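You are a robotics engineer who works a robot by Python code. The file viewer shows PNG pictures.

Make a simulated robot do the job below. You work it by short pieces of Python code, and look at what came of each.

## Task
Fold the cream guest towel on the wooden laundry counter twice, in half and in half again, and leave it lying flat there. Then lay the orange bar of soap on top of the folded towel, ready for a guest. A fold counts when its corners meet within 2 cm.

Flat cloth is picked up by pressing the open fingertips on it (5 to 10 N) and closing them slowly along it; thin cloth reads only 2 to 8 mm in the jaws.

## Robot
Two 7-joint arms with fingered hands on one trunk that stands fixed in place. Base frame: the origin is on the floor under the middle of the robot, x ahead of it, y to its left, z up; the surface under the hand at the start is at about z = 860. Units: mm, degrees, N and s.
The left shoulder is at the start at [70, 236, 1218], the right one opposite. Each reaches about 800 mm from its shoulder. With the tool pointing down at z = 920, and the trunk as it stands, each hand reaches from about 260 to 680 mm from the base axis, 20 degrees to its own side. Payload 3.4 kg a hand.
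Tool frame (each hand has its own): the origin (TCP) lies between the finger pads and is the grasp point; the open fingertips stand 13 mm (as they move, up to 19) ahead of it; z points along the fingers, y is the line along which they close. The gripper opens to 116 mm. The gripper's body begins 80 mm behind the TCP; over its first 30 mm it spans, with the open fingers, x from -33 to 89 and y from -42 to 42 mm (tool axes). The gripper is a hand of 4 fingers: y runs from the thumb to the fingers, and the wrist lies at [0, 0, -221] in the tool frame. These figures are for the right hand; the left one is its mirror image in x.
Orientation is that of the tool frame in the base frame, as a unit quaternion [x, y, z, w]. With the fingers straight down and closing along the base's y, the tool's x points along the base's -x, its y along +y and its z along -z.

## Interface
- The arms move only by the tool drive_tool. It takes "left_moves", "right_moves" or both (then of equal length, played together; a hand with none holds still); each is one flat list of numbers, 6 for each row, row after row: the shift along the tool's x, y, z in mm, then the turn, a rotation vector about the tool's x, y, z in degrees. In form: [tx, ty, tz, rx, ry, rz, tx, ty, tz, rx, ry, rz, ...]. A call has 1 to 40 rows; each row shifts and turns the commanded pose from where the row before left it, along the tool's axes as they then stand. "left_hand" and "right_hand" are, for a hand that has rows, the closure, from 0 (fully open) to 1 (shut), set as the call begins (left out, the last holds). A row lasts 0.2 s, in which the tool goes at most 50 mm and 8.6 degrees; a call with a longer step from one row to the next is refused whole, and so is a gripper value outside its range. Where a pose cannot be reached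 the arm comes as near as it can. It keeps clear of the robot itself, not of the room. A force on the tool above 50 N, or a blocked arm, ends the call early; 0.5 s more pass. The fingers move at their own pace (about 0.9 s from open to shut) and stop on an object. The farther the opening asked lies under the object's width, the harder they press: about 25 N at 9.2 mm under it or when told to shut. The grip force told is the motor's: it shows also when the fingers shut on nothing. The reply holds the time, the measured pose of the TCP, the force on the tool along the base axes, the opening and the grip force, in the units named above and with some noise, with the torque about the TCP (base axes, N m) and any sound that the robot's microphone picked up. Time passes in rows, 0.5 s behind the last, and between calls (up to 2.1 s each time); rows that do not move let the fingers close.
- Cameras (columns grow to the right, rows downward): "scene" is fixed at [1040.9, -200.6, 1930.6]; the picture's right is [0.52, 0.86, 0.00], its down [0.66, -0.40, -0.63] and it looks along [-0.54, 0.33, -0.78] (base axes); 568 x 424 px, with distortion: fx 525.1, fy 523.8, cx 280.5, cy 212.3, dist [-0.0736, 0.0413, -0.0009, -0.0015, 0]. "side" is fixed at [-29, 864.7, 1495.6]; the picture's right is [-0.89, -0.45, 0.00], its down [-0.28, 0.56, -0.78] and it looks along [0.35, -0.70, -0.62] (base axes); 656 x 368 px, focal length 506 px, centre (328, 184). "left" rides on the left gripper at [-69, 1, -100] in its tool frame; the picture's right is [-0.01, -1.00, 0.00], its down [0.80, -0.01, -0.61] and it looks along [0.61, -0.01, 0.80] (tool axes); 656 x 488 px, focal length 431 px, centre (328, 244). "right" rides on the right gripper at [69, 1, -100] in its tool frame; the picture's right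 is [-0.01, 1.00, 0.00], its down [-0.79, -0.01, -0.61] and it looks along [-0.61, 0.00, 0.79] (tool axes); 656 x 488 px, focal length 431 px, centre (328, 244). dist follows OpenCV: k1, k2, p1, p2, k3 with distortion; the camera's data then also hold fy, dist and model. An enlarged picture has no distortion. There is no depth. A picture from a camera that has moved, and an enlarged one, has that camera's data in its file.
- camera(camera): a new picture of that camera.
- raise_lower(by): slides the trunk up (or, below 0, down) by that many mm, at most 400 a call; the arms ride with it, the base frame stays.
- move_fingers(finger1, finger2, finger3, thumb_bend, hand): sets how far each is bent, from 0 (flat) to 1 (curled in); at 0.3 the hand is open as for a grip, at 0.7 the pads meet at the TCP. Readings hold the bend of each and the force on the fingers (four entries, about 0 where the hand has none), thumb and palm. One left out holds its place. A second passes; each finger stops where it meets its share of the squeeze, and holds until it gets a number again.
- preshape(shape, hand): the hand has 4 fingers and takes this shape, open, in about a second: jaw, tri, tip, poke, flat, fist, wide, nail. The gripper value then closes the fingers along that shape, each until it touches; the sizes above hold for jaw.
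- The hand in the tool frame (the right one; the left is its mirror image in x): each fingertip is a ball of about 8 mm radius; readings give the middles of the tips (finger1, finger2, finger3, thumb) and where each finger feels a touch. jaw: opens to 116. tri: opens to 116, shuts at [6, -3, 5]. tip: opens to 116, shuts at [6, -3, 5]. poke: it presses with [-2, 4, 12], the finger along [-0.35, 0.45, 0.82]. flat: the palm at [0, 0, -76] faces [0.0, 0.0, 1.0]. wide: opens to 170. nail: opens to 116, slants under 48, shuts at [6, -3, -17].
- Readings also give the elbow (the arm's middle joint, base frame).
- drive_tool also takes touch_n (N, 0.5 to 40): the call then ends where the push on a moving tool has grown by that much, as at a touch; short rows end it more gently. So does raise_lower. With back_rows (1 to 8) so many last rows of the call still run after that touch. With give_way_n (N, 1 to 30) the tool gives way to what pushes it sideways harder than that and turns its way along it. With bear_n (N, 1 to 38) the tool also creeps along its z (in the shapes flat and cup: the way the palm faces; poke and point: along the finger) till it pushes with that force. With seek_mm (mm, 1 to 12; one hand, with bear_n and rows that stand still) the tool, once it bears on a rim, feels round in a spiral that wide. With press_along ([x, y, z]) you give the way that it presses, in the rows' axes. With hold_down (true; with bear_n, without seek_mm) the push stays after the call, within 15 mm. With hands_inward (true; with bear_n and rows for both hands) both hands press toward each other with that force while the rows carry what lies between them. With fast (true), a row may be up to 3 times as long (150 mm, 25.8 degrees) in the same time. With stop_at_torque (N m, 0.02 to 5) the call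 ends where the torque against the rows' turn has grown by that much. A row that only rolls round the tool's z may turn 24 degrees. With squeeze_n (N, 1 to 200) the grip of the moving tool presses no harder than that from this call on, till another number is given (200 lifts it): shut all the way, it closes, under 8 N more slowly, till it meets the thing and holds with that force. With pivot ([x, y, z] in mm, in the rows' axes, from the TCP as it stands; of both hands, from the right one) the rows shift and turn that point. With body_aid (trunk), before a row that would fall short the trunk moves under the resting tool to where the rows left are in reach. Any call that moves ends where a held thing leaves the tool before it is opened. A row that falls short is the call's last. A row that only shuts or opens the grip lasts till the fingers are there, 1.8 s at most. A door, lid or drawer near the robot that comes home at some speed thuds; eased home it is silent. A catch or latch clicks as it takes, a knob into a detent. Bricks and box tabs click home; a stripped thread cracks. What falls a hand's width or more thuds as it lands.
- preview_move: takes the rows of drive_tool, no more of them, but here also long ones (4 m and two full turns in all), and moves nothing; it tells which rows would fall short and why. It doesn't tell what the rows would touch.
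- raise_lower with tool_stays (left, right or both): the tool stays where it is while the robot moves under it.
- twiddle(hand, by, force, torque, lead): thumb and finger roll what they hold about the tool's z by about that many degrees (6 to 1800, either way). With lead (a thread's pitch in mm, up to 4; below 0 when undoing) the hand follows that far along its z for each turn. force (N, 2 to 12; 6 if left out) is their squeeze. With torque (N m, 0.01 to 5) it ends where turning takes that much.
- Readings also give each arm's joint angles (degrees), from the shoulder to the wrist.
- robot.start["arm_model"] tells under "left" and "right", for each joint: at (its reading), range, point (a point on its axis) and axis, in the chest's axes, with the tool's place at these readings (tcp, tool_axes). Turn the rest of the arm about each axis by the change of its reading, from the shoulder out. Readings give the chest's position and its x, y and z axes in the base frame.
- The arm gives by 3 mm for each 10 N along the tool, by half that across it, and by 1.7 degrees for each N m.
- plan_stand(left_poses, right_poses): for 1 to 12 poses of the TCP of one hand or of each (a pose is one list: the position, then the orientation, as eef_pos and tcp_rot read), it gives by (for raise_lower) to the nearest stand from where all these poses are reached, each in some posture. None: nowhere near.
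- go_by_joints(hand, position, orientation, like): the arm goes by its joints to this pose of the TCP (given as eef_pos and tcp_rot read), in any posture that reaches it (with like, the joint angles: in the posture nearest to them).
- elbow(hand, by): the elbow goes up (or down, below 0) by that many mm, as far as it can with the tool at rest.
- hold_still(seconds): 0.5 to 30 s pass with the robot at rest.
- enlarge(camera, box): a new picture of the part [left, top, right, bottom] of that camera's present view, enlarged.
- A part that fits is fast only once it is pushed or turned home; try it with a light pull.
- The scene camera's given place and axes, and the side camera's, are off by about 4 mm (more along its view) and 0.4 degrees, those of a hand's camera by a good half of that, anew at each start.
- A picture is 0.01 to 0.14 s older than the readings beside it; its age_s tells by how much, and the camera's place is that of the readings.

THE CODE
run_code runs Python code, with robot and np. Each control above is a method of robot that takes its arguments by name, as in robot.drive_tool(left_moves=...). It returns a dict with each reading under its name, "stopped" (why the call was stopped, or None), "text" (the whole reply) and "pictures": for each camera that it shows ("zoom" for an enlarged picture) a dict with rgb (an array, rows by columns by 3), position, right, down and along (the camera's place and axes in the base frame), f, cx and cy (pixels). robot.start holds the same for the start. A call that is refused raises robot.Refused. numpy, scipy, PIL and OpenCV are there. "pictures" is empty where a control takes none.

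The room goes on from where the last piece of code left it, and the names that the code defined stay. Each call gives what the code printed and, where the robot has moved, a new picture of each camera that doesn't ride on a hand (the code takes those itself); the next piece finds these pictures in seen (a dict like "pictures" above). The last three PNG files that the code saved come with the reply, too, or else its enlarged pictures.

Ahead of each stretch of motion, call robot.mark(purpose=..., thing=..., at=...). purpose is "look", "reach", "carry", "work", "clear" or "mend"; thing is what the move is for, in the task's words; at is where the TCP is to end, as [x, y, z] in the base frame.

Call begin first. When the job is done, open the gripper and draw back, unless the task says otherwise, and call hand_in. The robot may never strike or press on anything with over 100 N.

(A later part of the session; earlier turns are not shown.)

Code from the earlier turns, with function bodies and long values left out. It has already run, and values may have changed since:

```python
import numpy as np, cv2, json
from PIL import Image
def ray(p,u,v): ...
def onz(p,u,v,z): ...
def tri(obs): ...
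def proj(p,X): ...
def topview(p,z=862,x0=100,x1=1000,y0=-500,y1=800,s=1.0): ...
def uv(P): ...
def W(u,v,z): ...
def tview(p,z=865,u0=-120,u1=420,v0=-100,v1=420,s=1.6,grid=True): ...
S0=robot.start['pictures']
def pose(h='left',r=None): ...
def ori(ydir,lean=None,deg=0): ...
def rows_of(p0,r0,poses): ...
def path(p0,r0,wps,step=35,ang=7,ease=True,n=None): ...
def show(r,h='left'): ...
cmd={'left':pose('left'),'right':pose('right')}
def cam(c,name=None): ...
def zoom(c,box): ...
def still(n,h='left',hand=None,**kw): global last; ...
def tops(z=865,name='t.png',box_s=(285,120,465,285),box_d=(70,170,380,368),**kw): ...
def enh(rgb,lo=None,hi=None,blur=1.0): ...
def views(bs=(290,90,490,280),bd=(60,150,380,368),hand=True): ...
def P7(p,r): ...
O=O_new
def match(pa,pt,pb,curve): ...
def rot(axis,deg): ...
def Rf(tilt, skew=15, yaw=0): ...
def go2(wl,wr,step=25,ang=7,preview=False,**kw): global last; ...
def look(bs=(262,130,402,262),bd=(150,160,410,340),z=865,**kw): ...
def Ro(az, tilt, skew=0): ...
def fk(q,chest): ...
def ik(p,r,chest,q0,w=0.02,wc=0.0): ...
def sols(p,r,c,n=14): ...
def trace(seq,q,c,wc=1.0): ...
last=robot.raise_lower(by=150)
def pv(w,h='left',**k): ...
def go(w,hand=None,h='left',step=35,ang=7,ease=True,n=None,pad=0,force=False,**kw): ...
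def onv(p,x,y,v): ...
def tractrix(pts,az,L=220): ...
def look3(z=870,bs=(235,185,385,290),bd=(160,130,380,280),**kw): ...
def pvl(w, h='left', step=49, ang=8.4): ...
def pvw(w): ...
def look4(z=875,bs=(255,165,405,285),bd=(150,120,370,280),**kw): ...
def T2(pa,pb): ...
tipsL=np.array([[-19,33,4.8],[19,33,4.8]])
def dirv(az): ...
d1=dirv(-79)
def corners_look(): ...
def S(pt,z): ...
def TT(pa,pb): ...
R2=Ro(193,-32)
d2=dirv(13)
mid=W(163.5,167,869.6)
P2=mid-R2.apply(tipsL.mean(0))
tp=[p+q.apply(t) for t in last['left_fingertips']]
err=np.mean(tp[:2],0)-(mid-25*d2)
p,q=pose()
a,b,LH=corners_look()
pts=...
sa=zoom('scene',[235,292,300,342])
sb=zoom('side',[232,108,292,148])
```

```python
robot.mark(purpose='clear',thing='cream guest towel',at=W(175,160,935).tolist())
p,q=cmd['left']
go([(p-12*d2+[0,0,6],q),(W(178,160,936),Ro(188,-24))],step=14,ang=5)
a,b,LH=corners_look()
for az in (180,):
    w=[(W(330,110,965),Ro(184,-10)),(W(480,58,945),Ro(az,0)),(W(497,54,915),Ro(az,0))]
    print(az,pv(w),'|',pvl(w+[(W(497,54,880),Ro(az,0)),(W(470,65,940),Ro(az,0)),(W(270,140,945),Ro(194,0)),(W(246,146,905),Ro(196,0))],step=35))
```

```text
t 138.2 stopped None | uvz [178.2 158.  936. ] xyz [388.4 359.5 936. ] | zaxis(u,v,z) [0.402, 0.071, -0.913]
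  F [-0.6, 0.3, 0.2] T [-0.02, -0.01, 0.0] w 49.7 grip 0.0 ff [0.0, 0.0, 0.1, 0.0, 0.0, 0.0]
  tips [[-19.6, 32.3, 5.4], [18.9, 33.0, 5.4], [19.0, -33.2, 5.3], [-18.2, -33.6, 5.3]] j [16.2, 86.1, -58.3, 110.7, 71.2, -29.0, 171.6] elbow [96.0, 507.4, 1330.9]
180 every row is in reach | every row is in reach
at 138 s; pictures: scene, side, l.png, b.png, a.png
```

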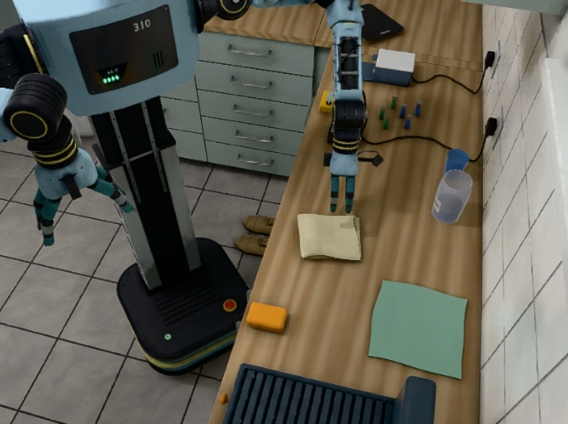

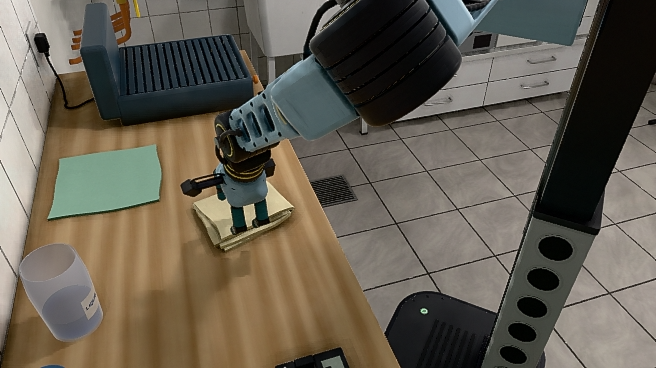

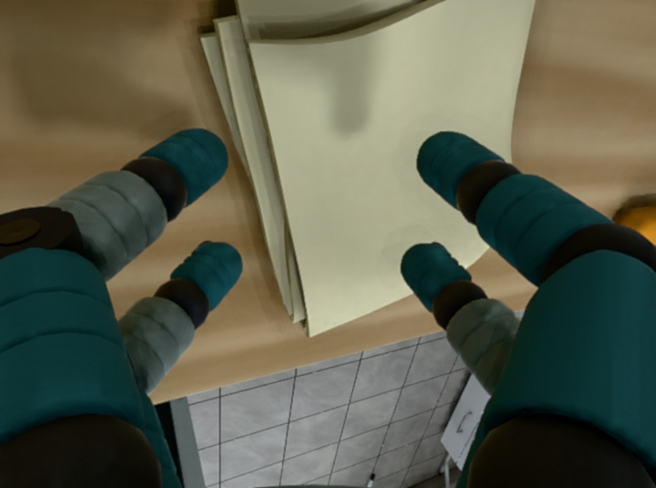

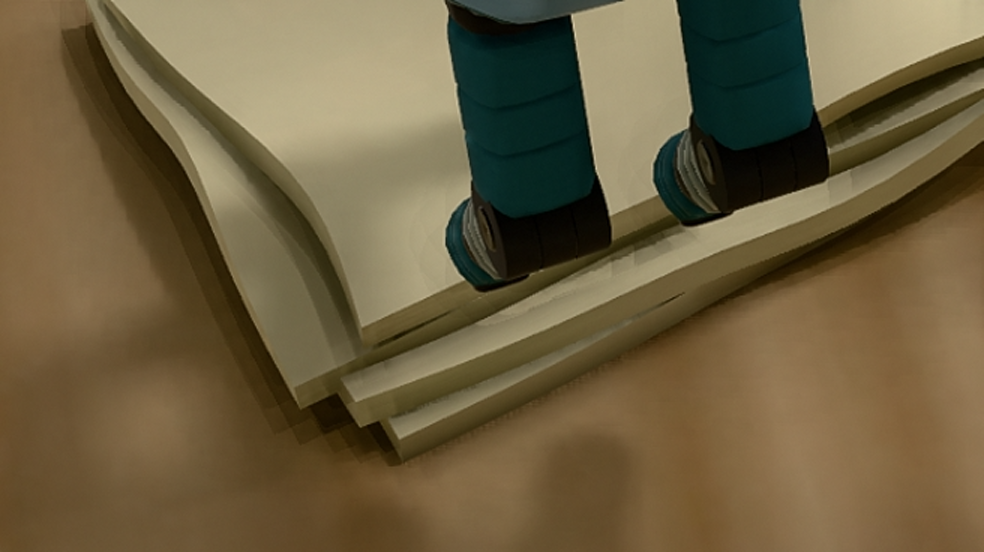

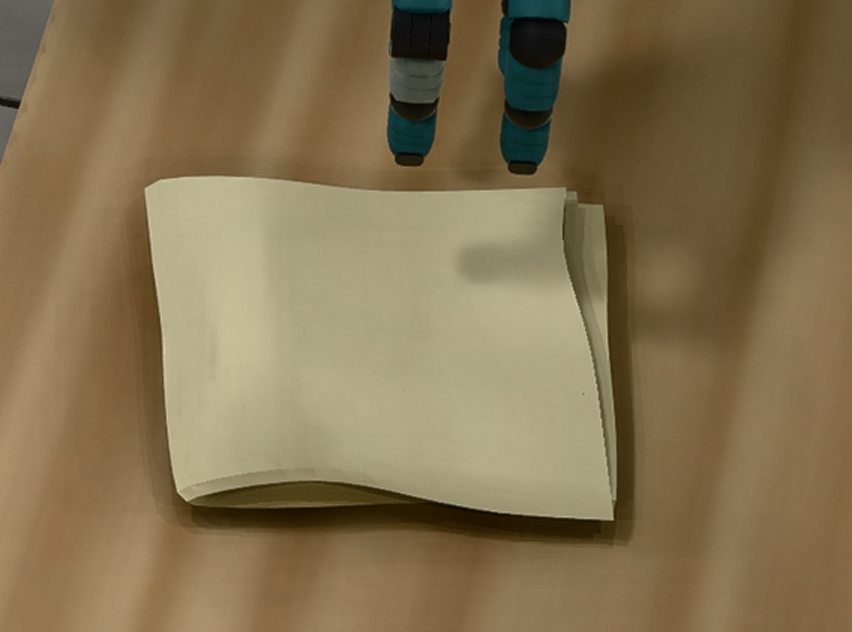

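```python
pts={'B':S((362,329),882),'A':S((296,390),876),'D':S((356,402),871),'C':S((399,439),865.5)}
for k in pts: print(k,pts[k],[round(float(np.linalg.norm((pts[k]-pts[j])[:2])),1) for j in pts])
print('stereo A',TT((603,205),(296,390)),'B',TT((566,187),(362,329)),'D',TT((577,192),(356,402)))
print('hand',{nm:uv(onz(LH,*pt,z)) for nm,pt,z in (('C',(205,37),866),('D',(220,22),871.5),('B',(253,42),883))})
b3=zoom('side',[180,165,310,262]);Image.fromarray(cv2.resize(b3['rgb'],None,fx=1.5,fy=1.5,interpolation=cv2.INTER_CUBIC)).save('b.png')
a3=zoom('scene',[340,235,375,270]);Image.fromarray(a3['rgb']).save('a.png')
x,e=tri([(LH,308,335),(a,146/1.5,188/1.5)]);print('loop free side',uv(x),e)
```

```text
B [171.4 198.9 882. ] [0.0, 14.2, 7.3, 12.5]
A [166.3 212.2 876. ] [14.2, 0.0, 9.8, 17.2]
D [165.1 202.5 871. ] [7.3, 9.8, 0.0, 8.4]
C [159.1 196.5 865.5] [12.5, 17.2, 8.4, 0.0]
stereo A (array([168.6, 214.1, 873.7]), 2.0) B (array([170.9, 200.7, 882.5]), 1.8) D (array([163.7, 204.4, 872.3]), 1.9)
hand {'C': array([159.4, 193.2, 866. ]), 'D': array([163.3, 198.9, 871.5]), 'B': array([171.1, 195.6, 883. ])}
loop free side [205.8  59.7 884.8] [2.0028703633096487, 2.00287036330963]
at 138 s; pictures: b.png, a.png
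```

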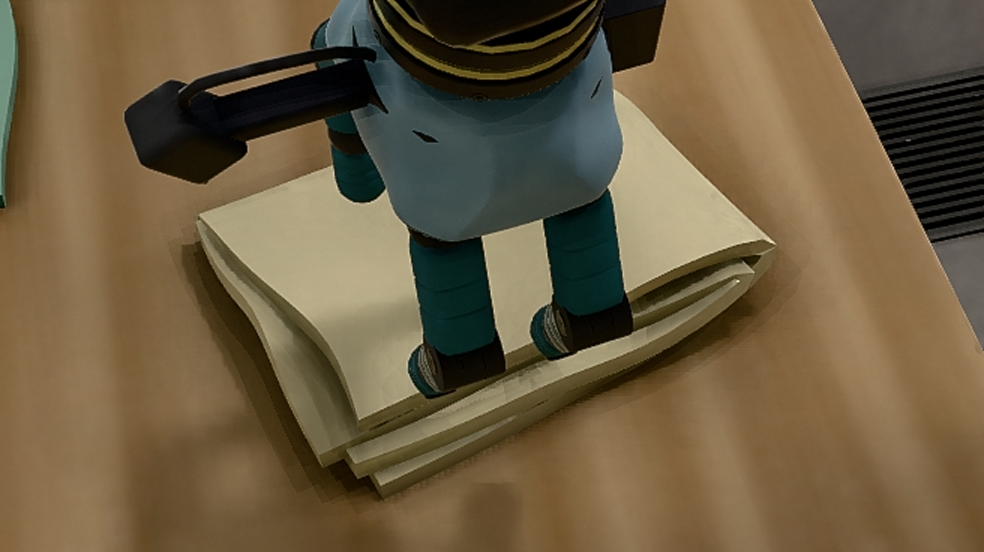

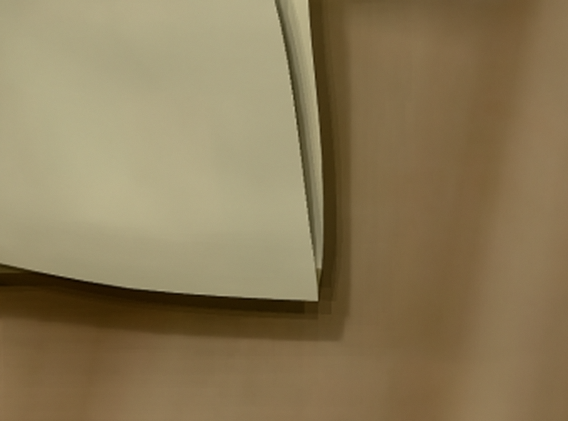

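```python
print(cmd, pose('left'))
s=robot.camera(camera='scene'); d=robot.camera(camera='side')
from PIL import Image
Image.fromarray(s['pictures']['scene']['rgb']).resize((1136,848),Image.LANCZOS).save('s.png')
Image.fromarray(d['pictures']['side']['rgb']).resize((1312,736),Image.LANCZOS).save('d.png')
```

```text
{'left': (array([389.6, 361. , 936. ]), Rotation.from_matrix(array([[-0.6, -0.7,  0.3],
                            [-0.8,  0.5, -0.2],
                            [-0. , -0.4, -0.9]]))), 'right': (array([ 417.8, -199.4, 1269.1]), Rotation.from_matrix(array([[-1., -0., -0.],
                            [ 0.,  1., -0.],
                            [ 0., -0., -1.]])))} (array([388.4, 359.5, 936. ]), Rotation.from_matrix(array([[-0.6, -0.7,  0.3],
                            [-0.8,  0.5, -0.2],
                            [-0. , -0.4, -0.9]])))
at 138 s; pictures: s.png, d.png
```

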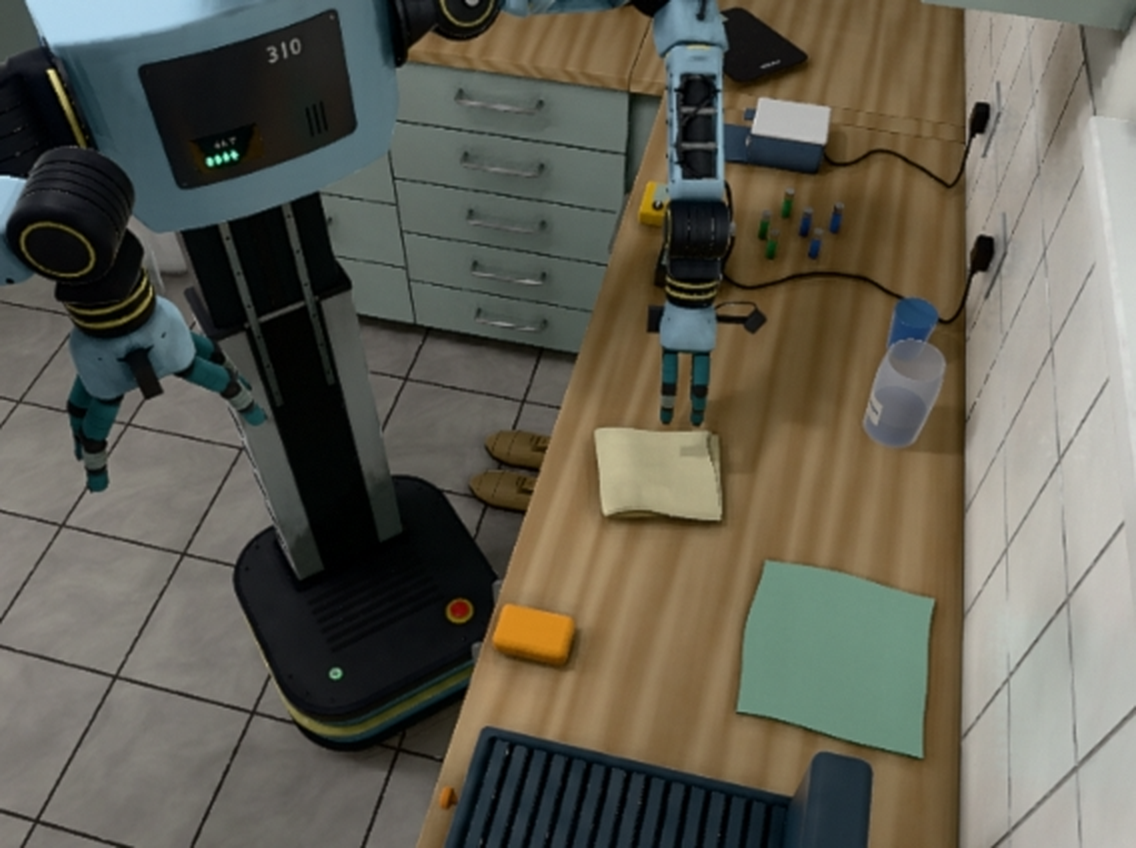

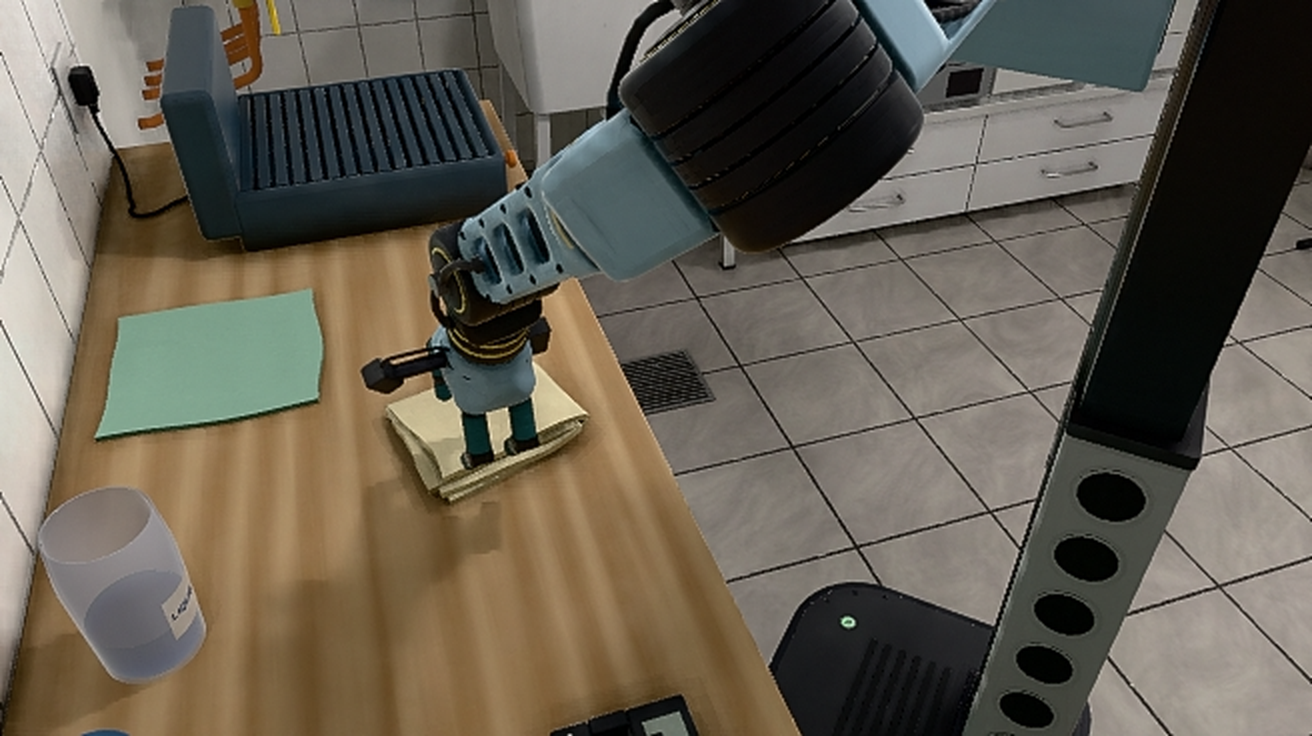

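```python
a,b,LH=corners_look()
zs=zoom('scene',[235,290,300,345])
Image.fromarray(zs['rgb']).save('z.png');print(zs['rgb'].shape)
Image.fromarray(cv2.resize(b['rgb'],None,fx=1.5,fy=1.5,interpolation=cv2.INTER_CUBIC)).save('b.png')
Image.fromarray(cv2.resize(a['rgb'],None,fx=1.5,fy=1.5,interpolation=cv2.INTER_CUBIC)).save('a.png')
```

```text
(421, 568, 3)
at 138 s; pictures: z.png, b.png, a.png
```

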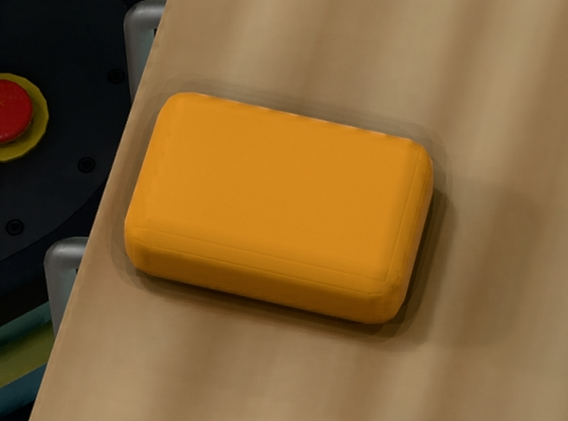

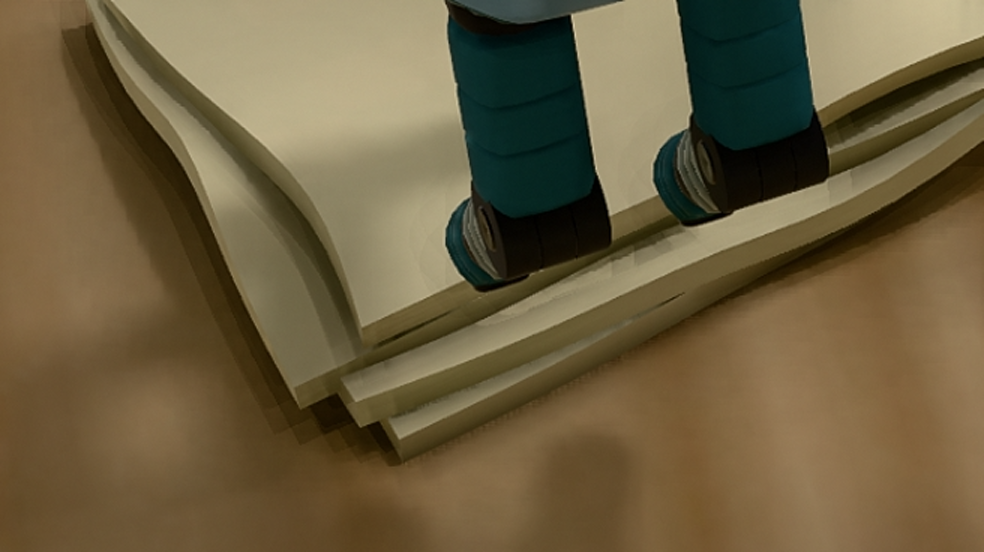

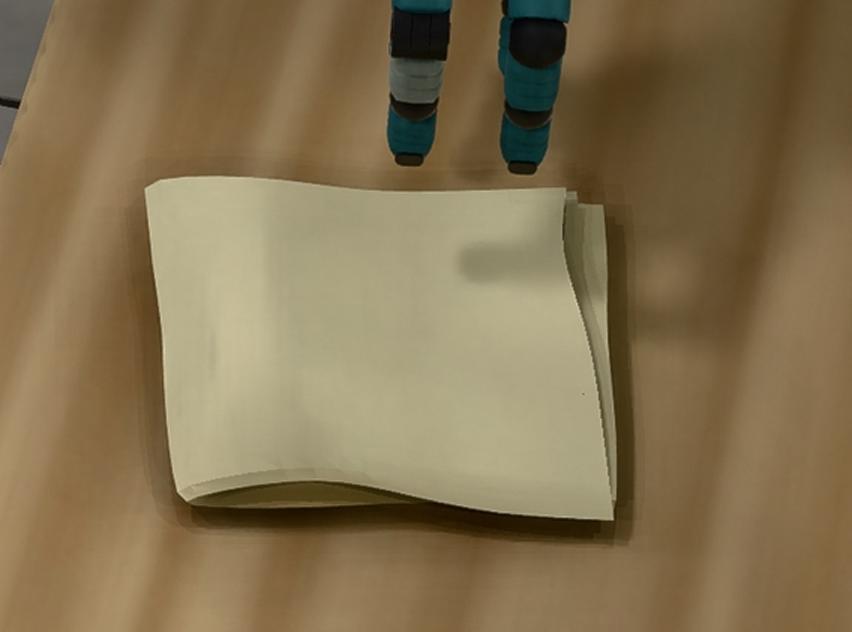

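```python
for p in [(190,490),(320,478),(430,502),(520,513),(612,520)]:
    print(p, uv(onz(a,p[0]/1.5,p[1]/1.5,876)).round(1))
print('bottom',[uv(onz(a,p[0]/1.5,p[1]/1.5,864)).round(1) for p in [(210,505),(320,507),(420,504)]])
print('soap',[uv(onz(zs,*p,882)).round(1) for p in [(172,95),(425,143),(392,293),(135,245)]])
print(last.keys())
print(last['text'])
def tips(P,R,op):
    h=op/2+8
    return np.array([uv(P+R.apply([sx*19,sy*h,5])) for sy in (1,-1) for sx in (1,-1)]).round(1)
print(tips(*cmd['left'],49.7))
Image.fromarray(cv2.resize(LH['rgb'],None,fx=1.6,fy=1.6,interpolation=cv2.INTER_CUBIC)).save('l.png')
```

```text
(190, 490) [321.6 101.6 876. ]
(320, 478) [306.8 142.1 876. ]
(430, 502) [307.7 179.  876. ]
(520, 513) [305.  208.3 876. ]
(612, 520) [300.6 237.9 876. ]
bottom [array([317.8, 107.9, 864. ]), array([310. , 143.5, 864. ]), array([300.9, 175.4, 864. ])]
soap [array([477.1,  17.8, 882. ]), array([474.9,  95. , 882. ]), array([524.4,  96.9, 882. ]), array([527.2,  20.6, 882. ])]
dict_keys(['stopped', 'text', 'time_s', 'left_eef_pos', 'left_tcp_rot', 'left_contact_force', 'left_torque', 'left_gripper_width', 'left_grip_force', 'left_shape', 'left_bend', 'left_finger forces', 'left_fingertips', 'left_joint angles', 'left_elbow', 'right_eef_pos', 'right_tcp_rot', 'right_contact_force', 'right_torque', 'right_gripper_width', 'right_grip_force', 'right_shape', 'right_bend', 'right_finger forces', 'right_fingertips', 'right_joint angles', 'right_elbow', "left joints allow a turn about the tool's z of", 'trunk travel left (down, up)', 'chest position', 'chest axes', 'pictures'])
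time_s: 138.2
left_eef_pos: [388.4, 359.5, 936.0]
left_tcp_rot: [-0.439, 0.874, -0.183, 0.1]
left_contact_force: [-0.6, 0.3, 0.2]
left_torque: [-0.02, -0.01, 0.0]
left_gripper_width: 49.7
left_grip_force: 0.0
left_shape: jaw
left_bend: [0.53, 0.53, 0.53, 0.53]
left_finger forces: [0.0, 0.0, 0.1, 0.0, 0.0, 0.0]
left_fingertips: [[-19.6, 32.3, 5.4], [18.9, 33.0, 5.4], [19.0, -33.2, 5.3], [-18.2, -33.6, 5.3]]
left_joint angles: [16.2, 86.1, -58.3, 110.7, 71.2, -29.0, 171.6]
left_elbow: [96.0, 507.4, 1330.9]
right_eef_pos: [417.4, -200.3, 1269.8]
right_tcp_rot: [0.0, 1.0, -0.001, -0.001]
right_contact_force: [-0.1, 0.3, 0.1]
right_torque: [-0.01, 0.03, -0.02]
right_gripper_width: 115.8
right_grip_force: 0.1
right_shape: jaw
right_bend: [0.3, 0.3, 0.3, 0.3]
right_finger forces: [0.0, 0.1, 0.0, 0.1, 0.0, 0.0]
right_fingertips: [[19.2, 66.2, 5.6], [-19.2, 66.1, 4.8], [-19.0, -65.4, 5.0], [18.6, -66.4, 4.8]]
right_joint angles: [106.0, 54.6, -85.7, 112.7, -74.5, 102.3, 150.1]
right_elbow: [243.8, -441.3, 1419.7]
left joints allow a turn about the tool's z of: [340.0, 0.0]
trunk travel left (down, up): [-875.0, 65.0]
chest position: [2.5, 0.1, 1367.6]
chest axes: [[1.0, 0.0, -0.002], [0.0, 1.0, -0.0006], [0.002, 0.0006, 1.0]]
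[[152.9 137.3 918.1]
 [147.7 174.9 918.1]
 [212.4 145.6 944.8]
 [207.1 183.3 944.8]]
at 138 s; pictures: l.png
```

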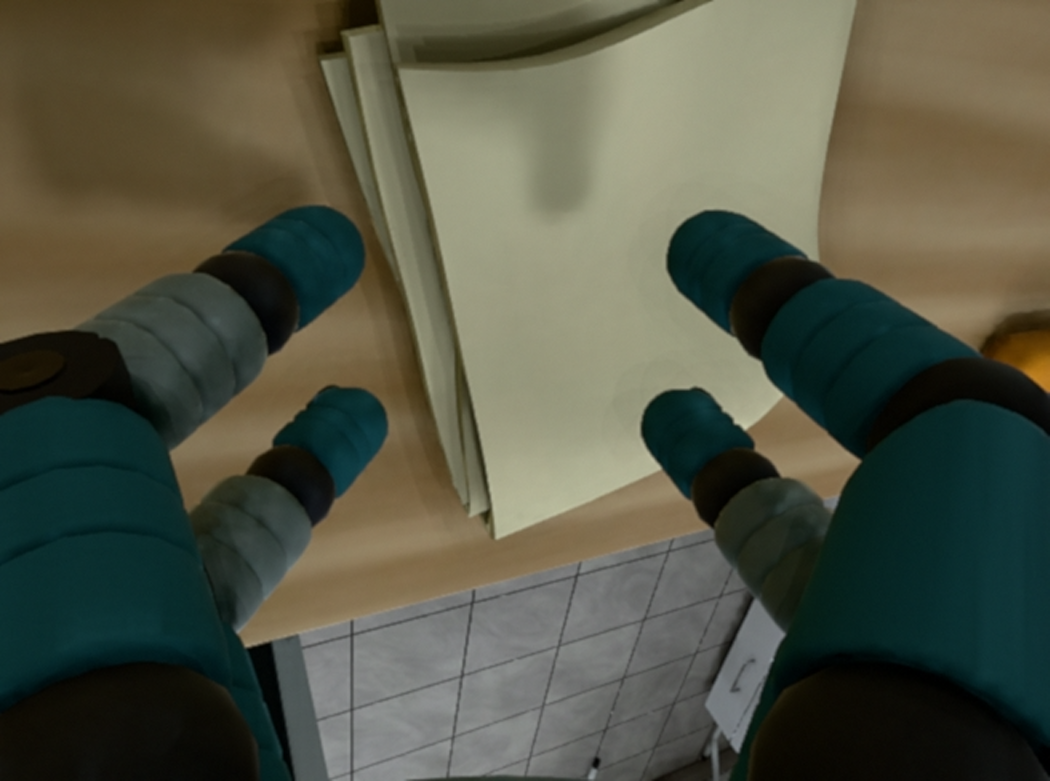

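```python
OP=87
def thumb_at(u,v,z,R,op=OP): return (W(u,v,z)-R.apply([0,-(op/2+8),5]),R)
for az in (188,184):
  for t in (14,18):
    Rp=Ro(az,t)
    w1=[(W(235,185,940),Ro(az-2,-6)),thumb_at(324,209,902,Rp),thumb_at(322,209,876,Rp)]
    w2=w1+[thumb_at(302,206,876,Rp),thumb_at(318,208,880,Rp),thumb_at(325,205,915,Rp),(W(400,130,950),Ro(181,5)),(W(497,56,935),Ro(180,0))]
    print(az,t,pv(w1),'|',pvl(w2)); print(tips(*w1[-1],OP))
```

```text
188 14 every row is in reach | every row is in reach
[[225.7 176.3 900.9]
 [220.4 213.9 900.9]
 [324.6 190.2 876. ]
 [319.4 227.8 876. ]]
188 18 every row is in reach | every row is in reach
[[227.6 176.6 907.8]
 [222.4 214.2 907.8]
 [324.6 190.2 876. ]
 [319.4 227.8 876. ]]
184 14 every row is in reach | every row is in reach
[[223.6 183.1 900.9]
 [221.  221.  900.9]
 [323.3 190.  876. ]
 [320.7 228.  876. ]]
184 18 every row is in reach | every row is in reach
[[225.6 183.2 907.8]
 [223.  221.1 907.8]
 [323.3 190.  876. ]
 [320.7 228.  876. ]]
at 138 s; pictures: scene, side
```

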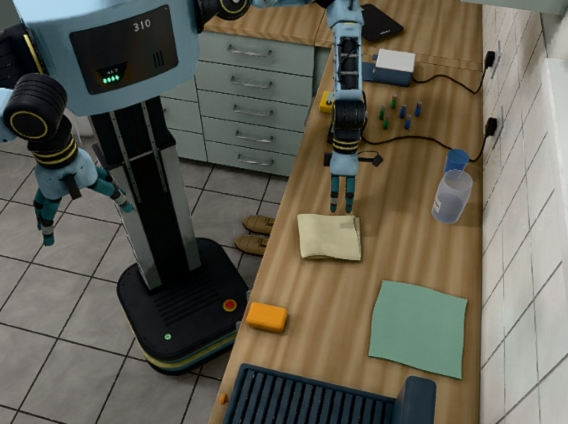

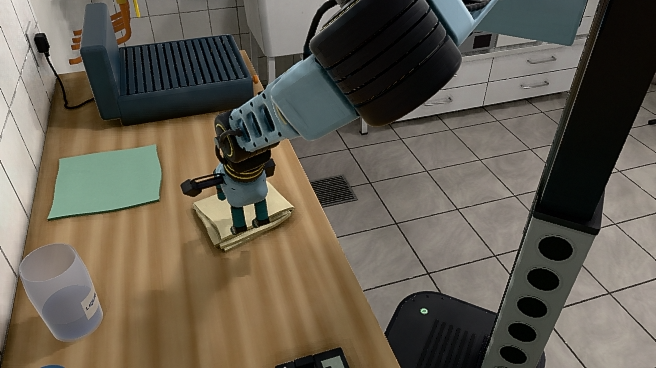

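```python
Rp=Ro(187,16)
w1=[(W(235,185,940),Ro(186,-6)),thumb_at(325,207,902,Rp),thumb_at(323,207,876,Rp)]
robot.mark(purpose='reach',thing='cream guest towel',at=[float(x) for x in w1[-1][0]])
go(w1,hand=0.25,step=25,ang=6)
print(last['left_fingertips'],last['left_joint angles'])
P,R=pose('left');print([uv(P+R.apply(t)).round(1) for t in last['left_fingertips']])
a,b,LH=corners_look()
Image.fromarray(cv2.resize(LH['rgb'],None,fx=1.6,fy=1.6,interpolation=cv2.INTER_CUBIC)).save('l.png')
```

```text
t 140.7 stopped None | uvz [275.  199.3 895.1] xyz [486.2 320.8 895.1] | zaxis(u,v,z) [-0.281, -0.019, -0.96]
  F [0.7, -0.4, -0.1] T [0.01, -0.02, 0.0] w 88.7 grip 0.1 ff [0.1, 0.0, 0.0, 0.0, 0.0, 0.0]
  tips [[-19.2, 52.2, 4.7], [19.5, 51.0, 5.0], [18.6, -51.8, 5.9], [-18.0, -51.8, 5.0]] j [48.3, 34.0, -66.0, 59.6, 56.3, -87.4, 166.6] elbow [258.2, 365.0, 1216.0]
[[-19.2, 52.2, 4.7], [19.5, 51.0, 5.0], [18.6, -51.8, 5.9], [-18.0, -51.8, 5.0]] [48.3, 34.0, -66.0, 59.6, 56.3, -87.4, 166.6]
[array([221.5, 211.6, 905.6]), array([227.5, 173.3, 904.3]), array([325. , 187.3, 874.6]), array([320.5, 223.7, 876.1])]
at 141 s; pictures: scene, side, b.png, a.png, l.png
```

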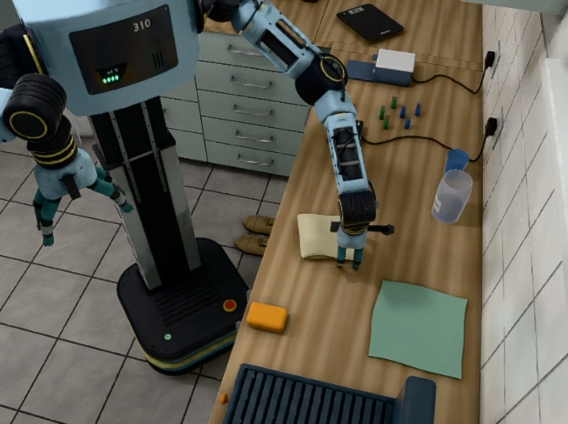

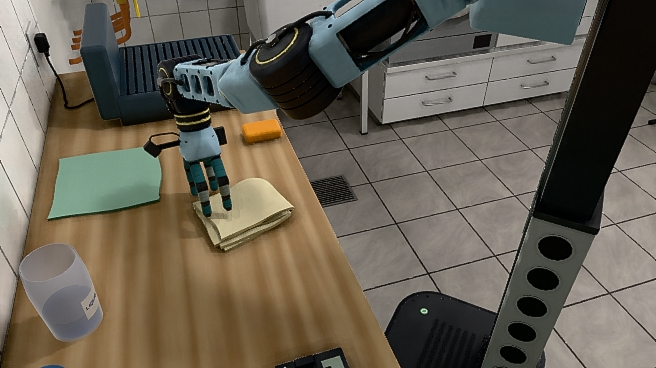

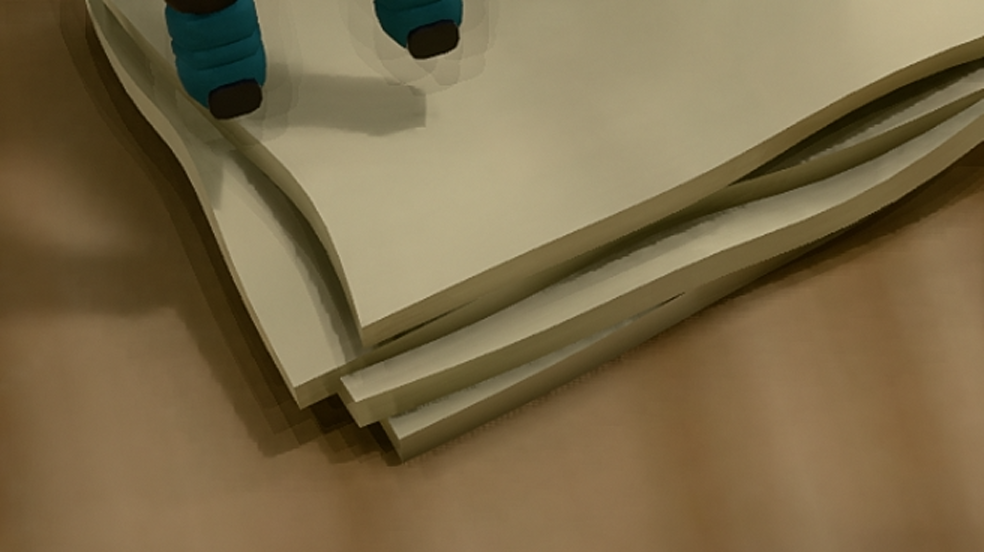

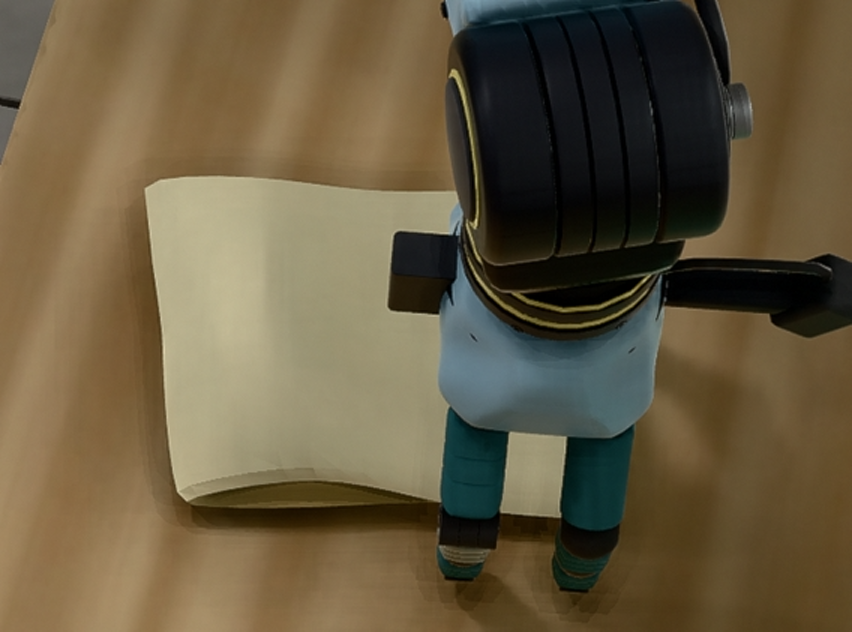

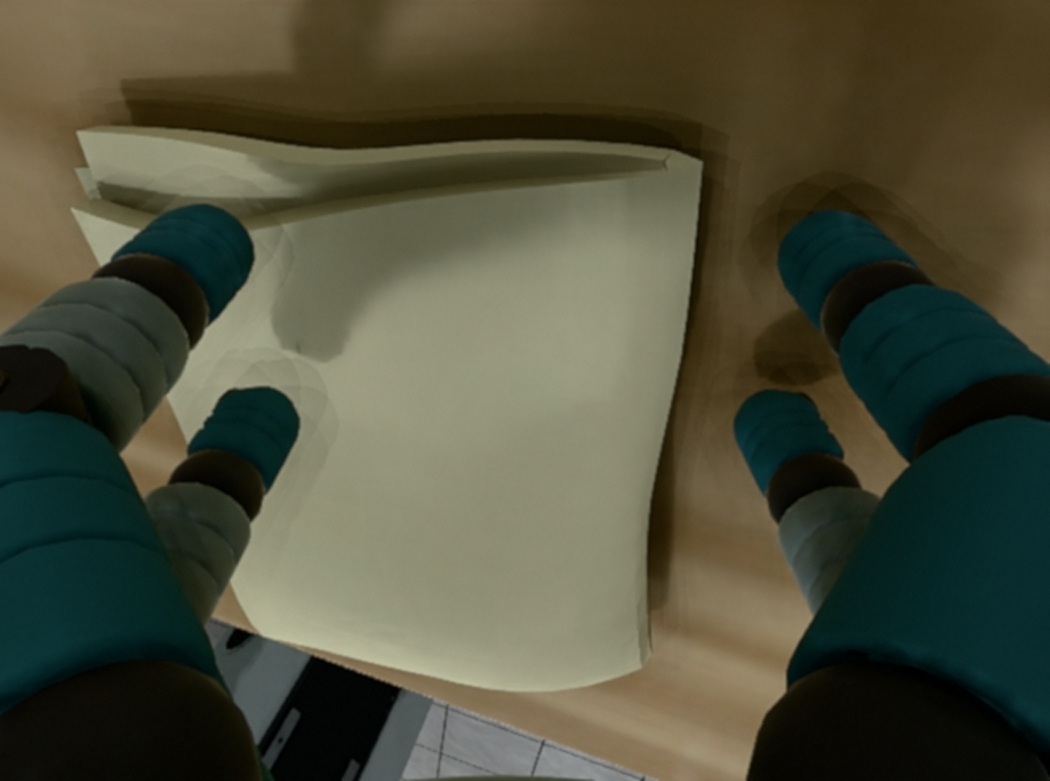

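```python
print([uv(onz(LH,p[0]/1.6,p[1]/1.6,877)).round(1) for p in [(702,160),(693,255),(668,425)]])
w2=[thumb_at(300,204.2,875.5,Rp)]
robot.mark(purpose='work',thing='cream guest towel',at=[float(x) for x in w2[-1][0]])
go(w2,n=7)
a,b,LH=corners_look()
Image.fromarray(cv2.resize(LH['rgb'],None,fx=1.6,fy=1.6,interpolation=cv2.INTER_CUBIC)).save('l.png')
print([uv(onz(LH,p[0]/1.6,p[1]/1.6,877)).round(1) for p in [(778,255),(735,425)]])
```

```text
[array([294.8, 233. , 877. ]), array([298.1, 216.4, 877. ]), array([303.9, 177.7, 877. ])]
t 142.5 stopped None | uvz [253.  197.2 896.4] xyz [469.1 334.8 896.4] | zaxis(u,v,z) [-0.279, -0.019, -0.96]
  F [0.6, 0.0, 0.7] T [-0.01, 0.01, 0.05] w 88.7 grip 0.1 ff [0.0, 0.0, 0.1, 0.1, 0.0, 0.1]
  tips [[-19.2, 52.2, 4.7], [19.5, 51.0, 5.0], [18.6, -51.8, 5.9], [-18.0, -51.8, 5.0]] j [45.8, 38.8, -65.2, 65.7, 56.6, -87.2, 167.7] elbow [242.9, 385.3, 1217.8]
[array([288.6, 217.3, 877. ]), array([293.3, 180. , 877. ])]
at 143 s; pictures: scene, side, b.png, a.png, l.png
```

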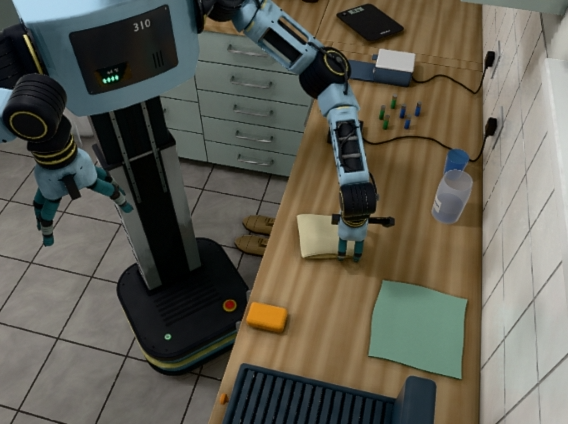

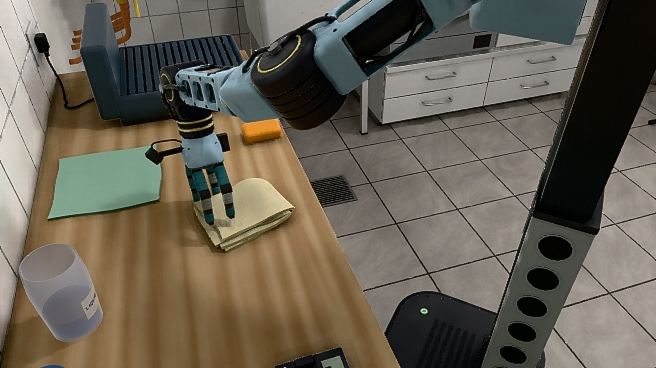

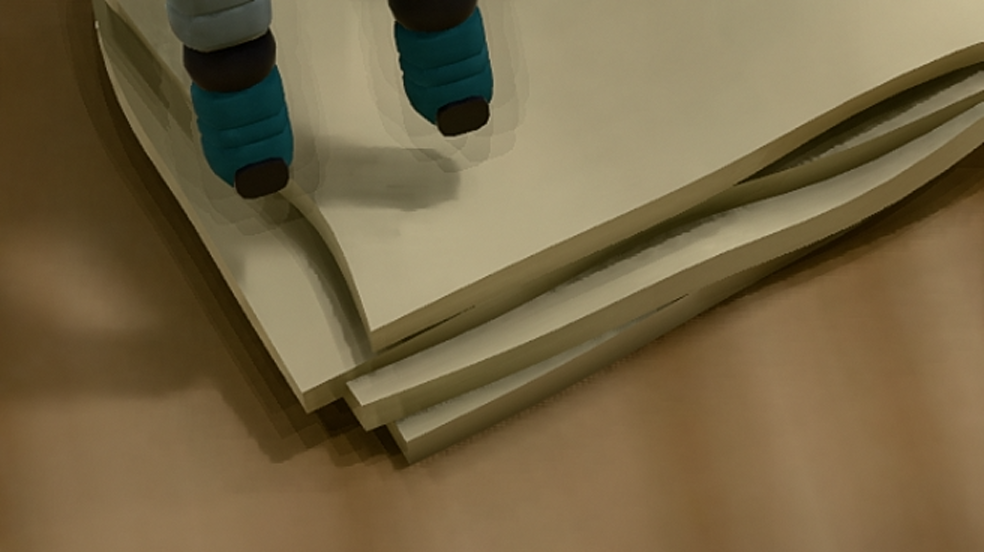

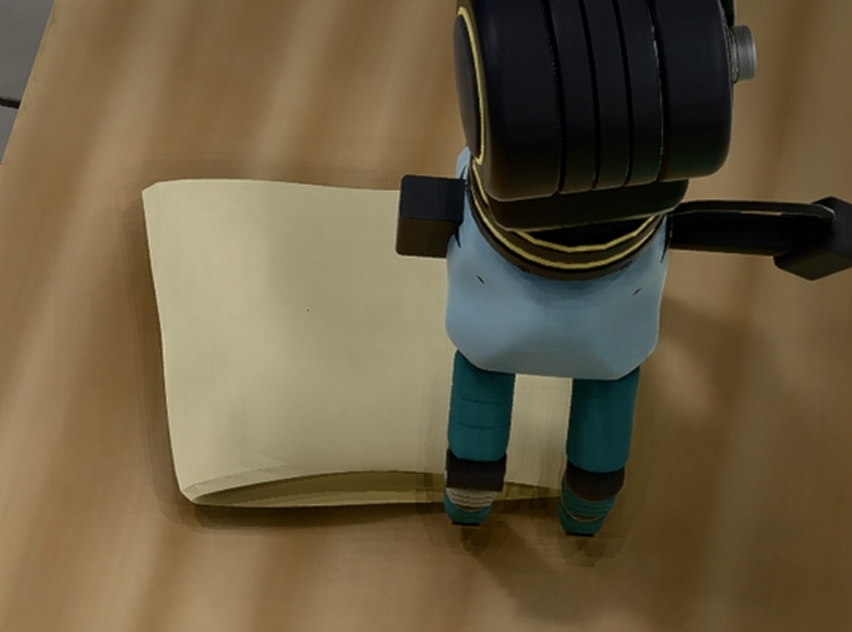

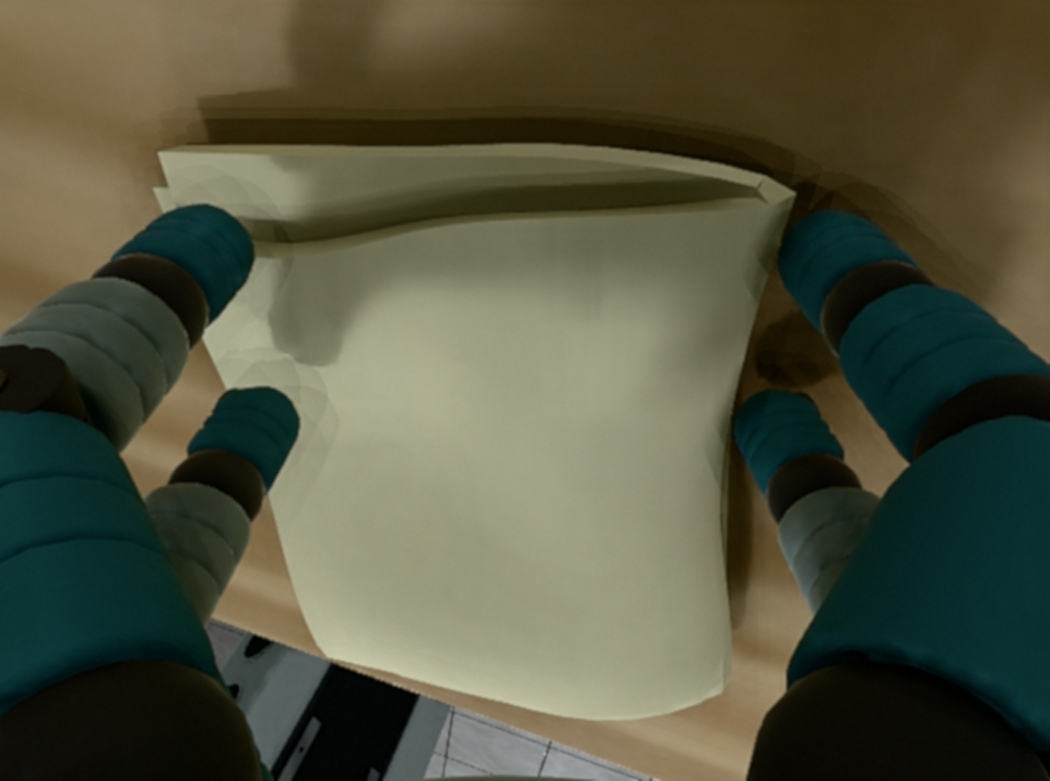

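```python
import itertools
pts={'C':((408,442),866),'D':((362,405),871.5),'A':((302,392),876),'B':((369,332),882.5)}
X={k:S(*v) for k,v in pts.items()}
for k in X: print(k,X[k].round(1))
for i,j in itertools.combinations(X,2): print(i,j,np.linalg.norm((X[i]-X[j])[:2]).round(1),np.linalg.norm(X[i]-X[j]).round(1))
print('dz sens',S((302,392),877)-S((302,392),876))
for k,pl,pb in [('A',(159,152),(302,392)),('D',(153,187),(362,405))]:
    x,e=tri([(LH,pl[0]/1.6,pl[1]/1.6),(b,pb[0]/1.5,pb[1]/1.5)]);print(k,uv(x).round(1),e)
zz=zoom('side',[212,232,242,256]);Image.fromarray(cv2.resize(zz['rgb'],None,fx=1.5,fy=1.5,interpolation=cv2.INTER_CUBIC)).save('z.png')
zl=zoom('left',[60,70,200,175]);Image.fromarray(zl['rgb']).save('zl.png')
```

```text
C [157.4 195.2 866. ]
D [163.5 201.6 871.5]
A [165.4 211.2 876. ]
B [169.8 197.9 882.5]
C D 8.9 10.4
C A 18.0 20.6
C B 12.7 20.8
D A 9.9 10.8
D B 7.3 13.2
A B 14.1 15.5
dz sens [-1.  0.  1.]
A [165.5 209.2 877. ] [2.1724846406579035, 2.1724846406579323]
D [160.7 199.8 875.3] [2.0277444714230732, 2.027744471423075]
at 143 s; pictures: z.png, zl.png
```

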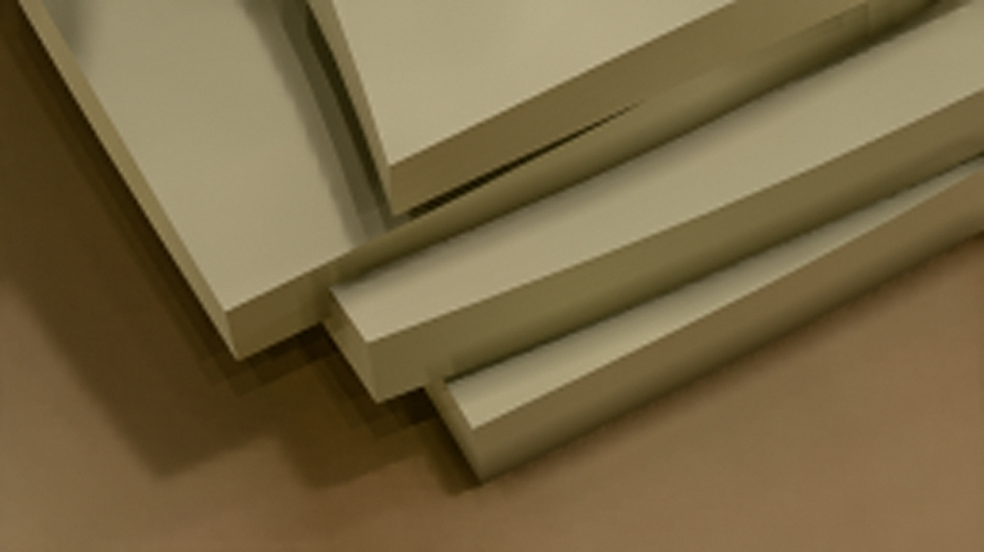

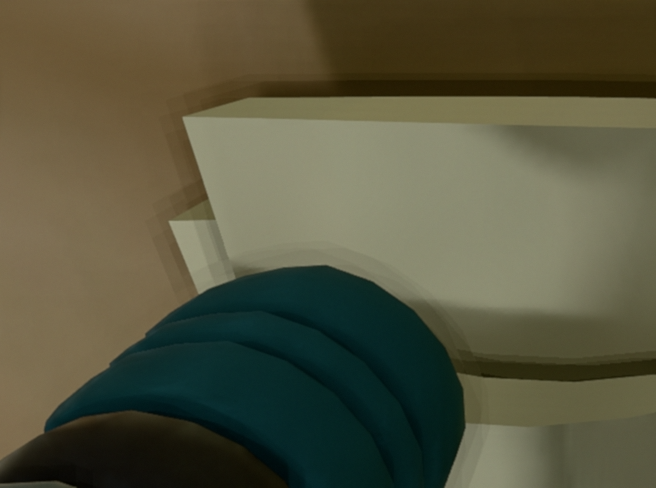

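```python
print([uv(onz(LH,p[0]/1.6,p[1]/1.6,877)).round(1) for p in [(159,152),(250,154),(330,155),(450,156),(560,154),(700,176)]])
def ftip_at(u,v,z,R,op=88.7): return (W(u,v,z)-R.apply([19,(op/2+8)-0.8,5]),R)
for az,t in [(194,-4),(192,-6),(190,-10),(196,0)]:
    Rq=Ro(az,t)
    w3=[thumb_at(308,205.5,879,Rp),(W(260,208,916),Ro(189,9)),ftip_at(186,234,897,Rq),ftip_at(186,230,872,Rq)]
    print(az,t,pv(w3,step=20,ang=6),'|',pvl(w3+[ftip_at(189,212,872,Rq),ftip_at(187,222,876,Rq),ftip_at(195,224,915,Rq),(W(380,140,950),Ro(184,0)),(W(499,57,930),Ro(181,0))]))
    print(tips(*w3[-1],88.7))
```

```text
[array([165.5, 206.9, 877. ]), array([186.9, 211.4, 877. ]), array([204.3, 215.2, 877. ]), array([228.3, 220.6, 877. ]), array([248.2, 225.5, 877. ]), array([272.1, 227.4, 877. ])]
194 -4 every row is in reach | every row is in reach
[[185.2 229.8 871.9]
 [176.  266.7 871.9]
 [286.6 255.1 879.2]
 [277.4 291.9 879.2]]
192 -6 every row is in reach | every row is in reach
[[185.2 229.8 871.9]
 [177.3 267.  871.9]
 [287.1 251.5 882.9]
 [279.2 288.7 882.9]]
190 -10 every row is in reach | every row is in reach
[[185.2 229.9 871.9]
 [178.6 267.3 871.9]
 [286.8 247.8 890. ]
 [280.2 285.2 890. ]]
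196 0 every row is in reach | every row is in reach
[[185.2 229.8 872. ]
 [174.8 266.3 872. ]
 [285.9 258.6 872. ]
 [275.4 295.2 872. ]]
at 143 s; pictures: scene, side
```

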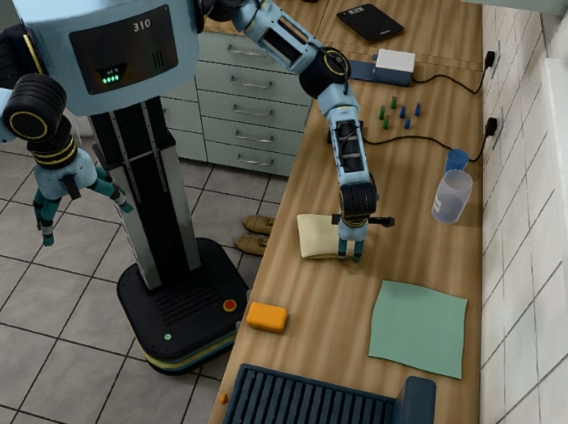

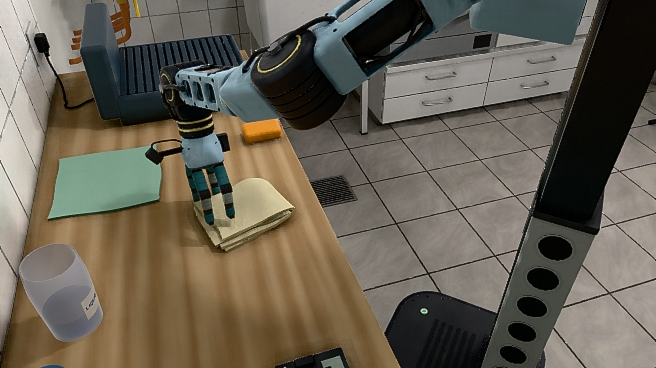

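```python
Rq=Ro(195,-4)
w3=[thumb_at(309,205.5,879,Rp),(W(260,208,918),Ro(189,10)),ftip_at(187,233,900,Rq),ftip_at(186,231,872,Rq)]
robot.mark(purpose='reach',thing='cream guest towel',at=[float(x) for x in w3[-1][0]])
go(w3,step=14,ang=4)
P,R=pose('left');print([uv(P+R.apply(t)).round(1) for t in last['left_fingertips']])
a,b,LH=corners_look()
Image.fromarray(cv2.resize(LH['rgb'],None,fx=1.6,fy=1.6,interpolation=cv2.INTER_CUBIC)).save('l.png')
```

```text
t 145.2 stopped None | uvz [230.5 261.5 882.5] xyz [498.3 396.3 882.5] | zaxis(u,v,z) [0.062, 0.031, -0.998]
  F [-0.2, -0.2, 0.6] T [0.0, 0.0, 0.0] w 88.7 grip 0.1 ff [0.1, 0.0, 0.0, 0.0, 0.0, 0.0]
  tips [[-19.2, 52.2, 4.7], [19.5, 51.0, 5.0], [18.6, -51.8, 5.9], [-18.0, -51.8, 5.0]] j [38.1, 50.0, -56.8, 66.2, 65.4, -65.1, 161.5] elbow [202.1, 430.0, 1224.5]
[array([175.5, 266.6, 874.5]), array([186.8, 229.6, 873.8]), array([285.6, 257.1, 879.9]), array([276. , 292.4, 881.3])]
at 145 s; pictures: scene, side, b.png, a.png, l.png
```

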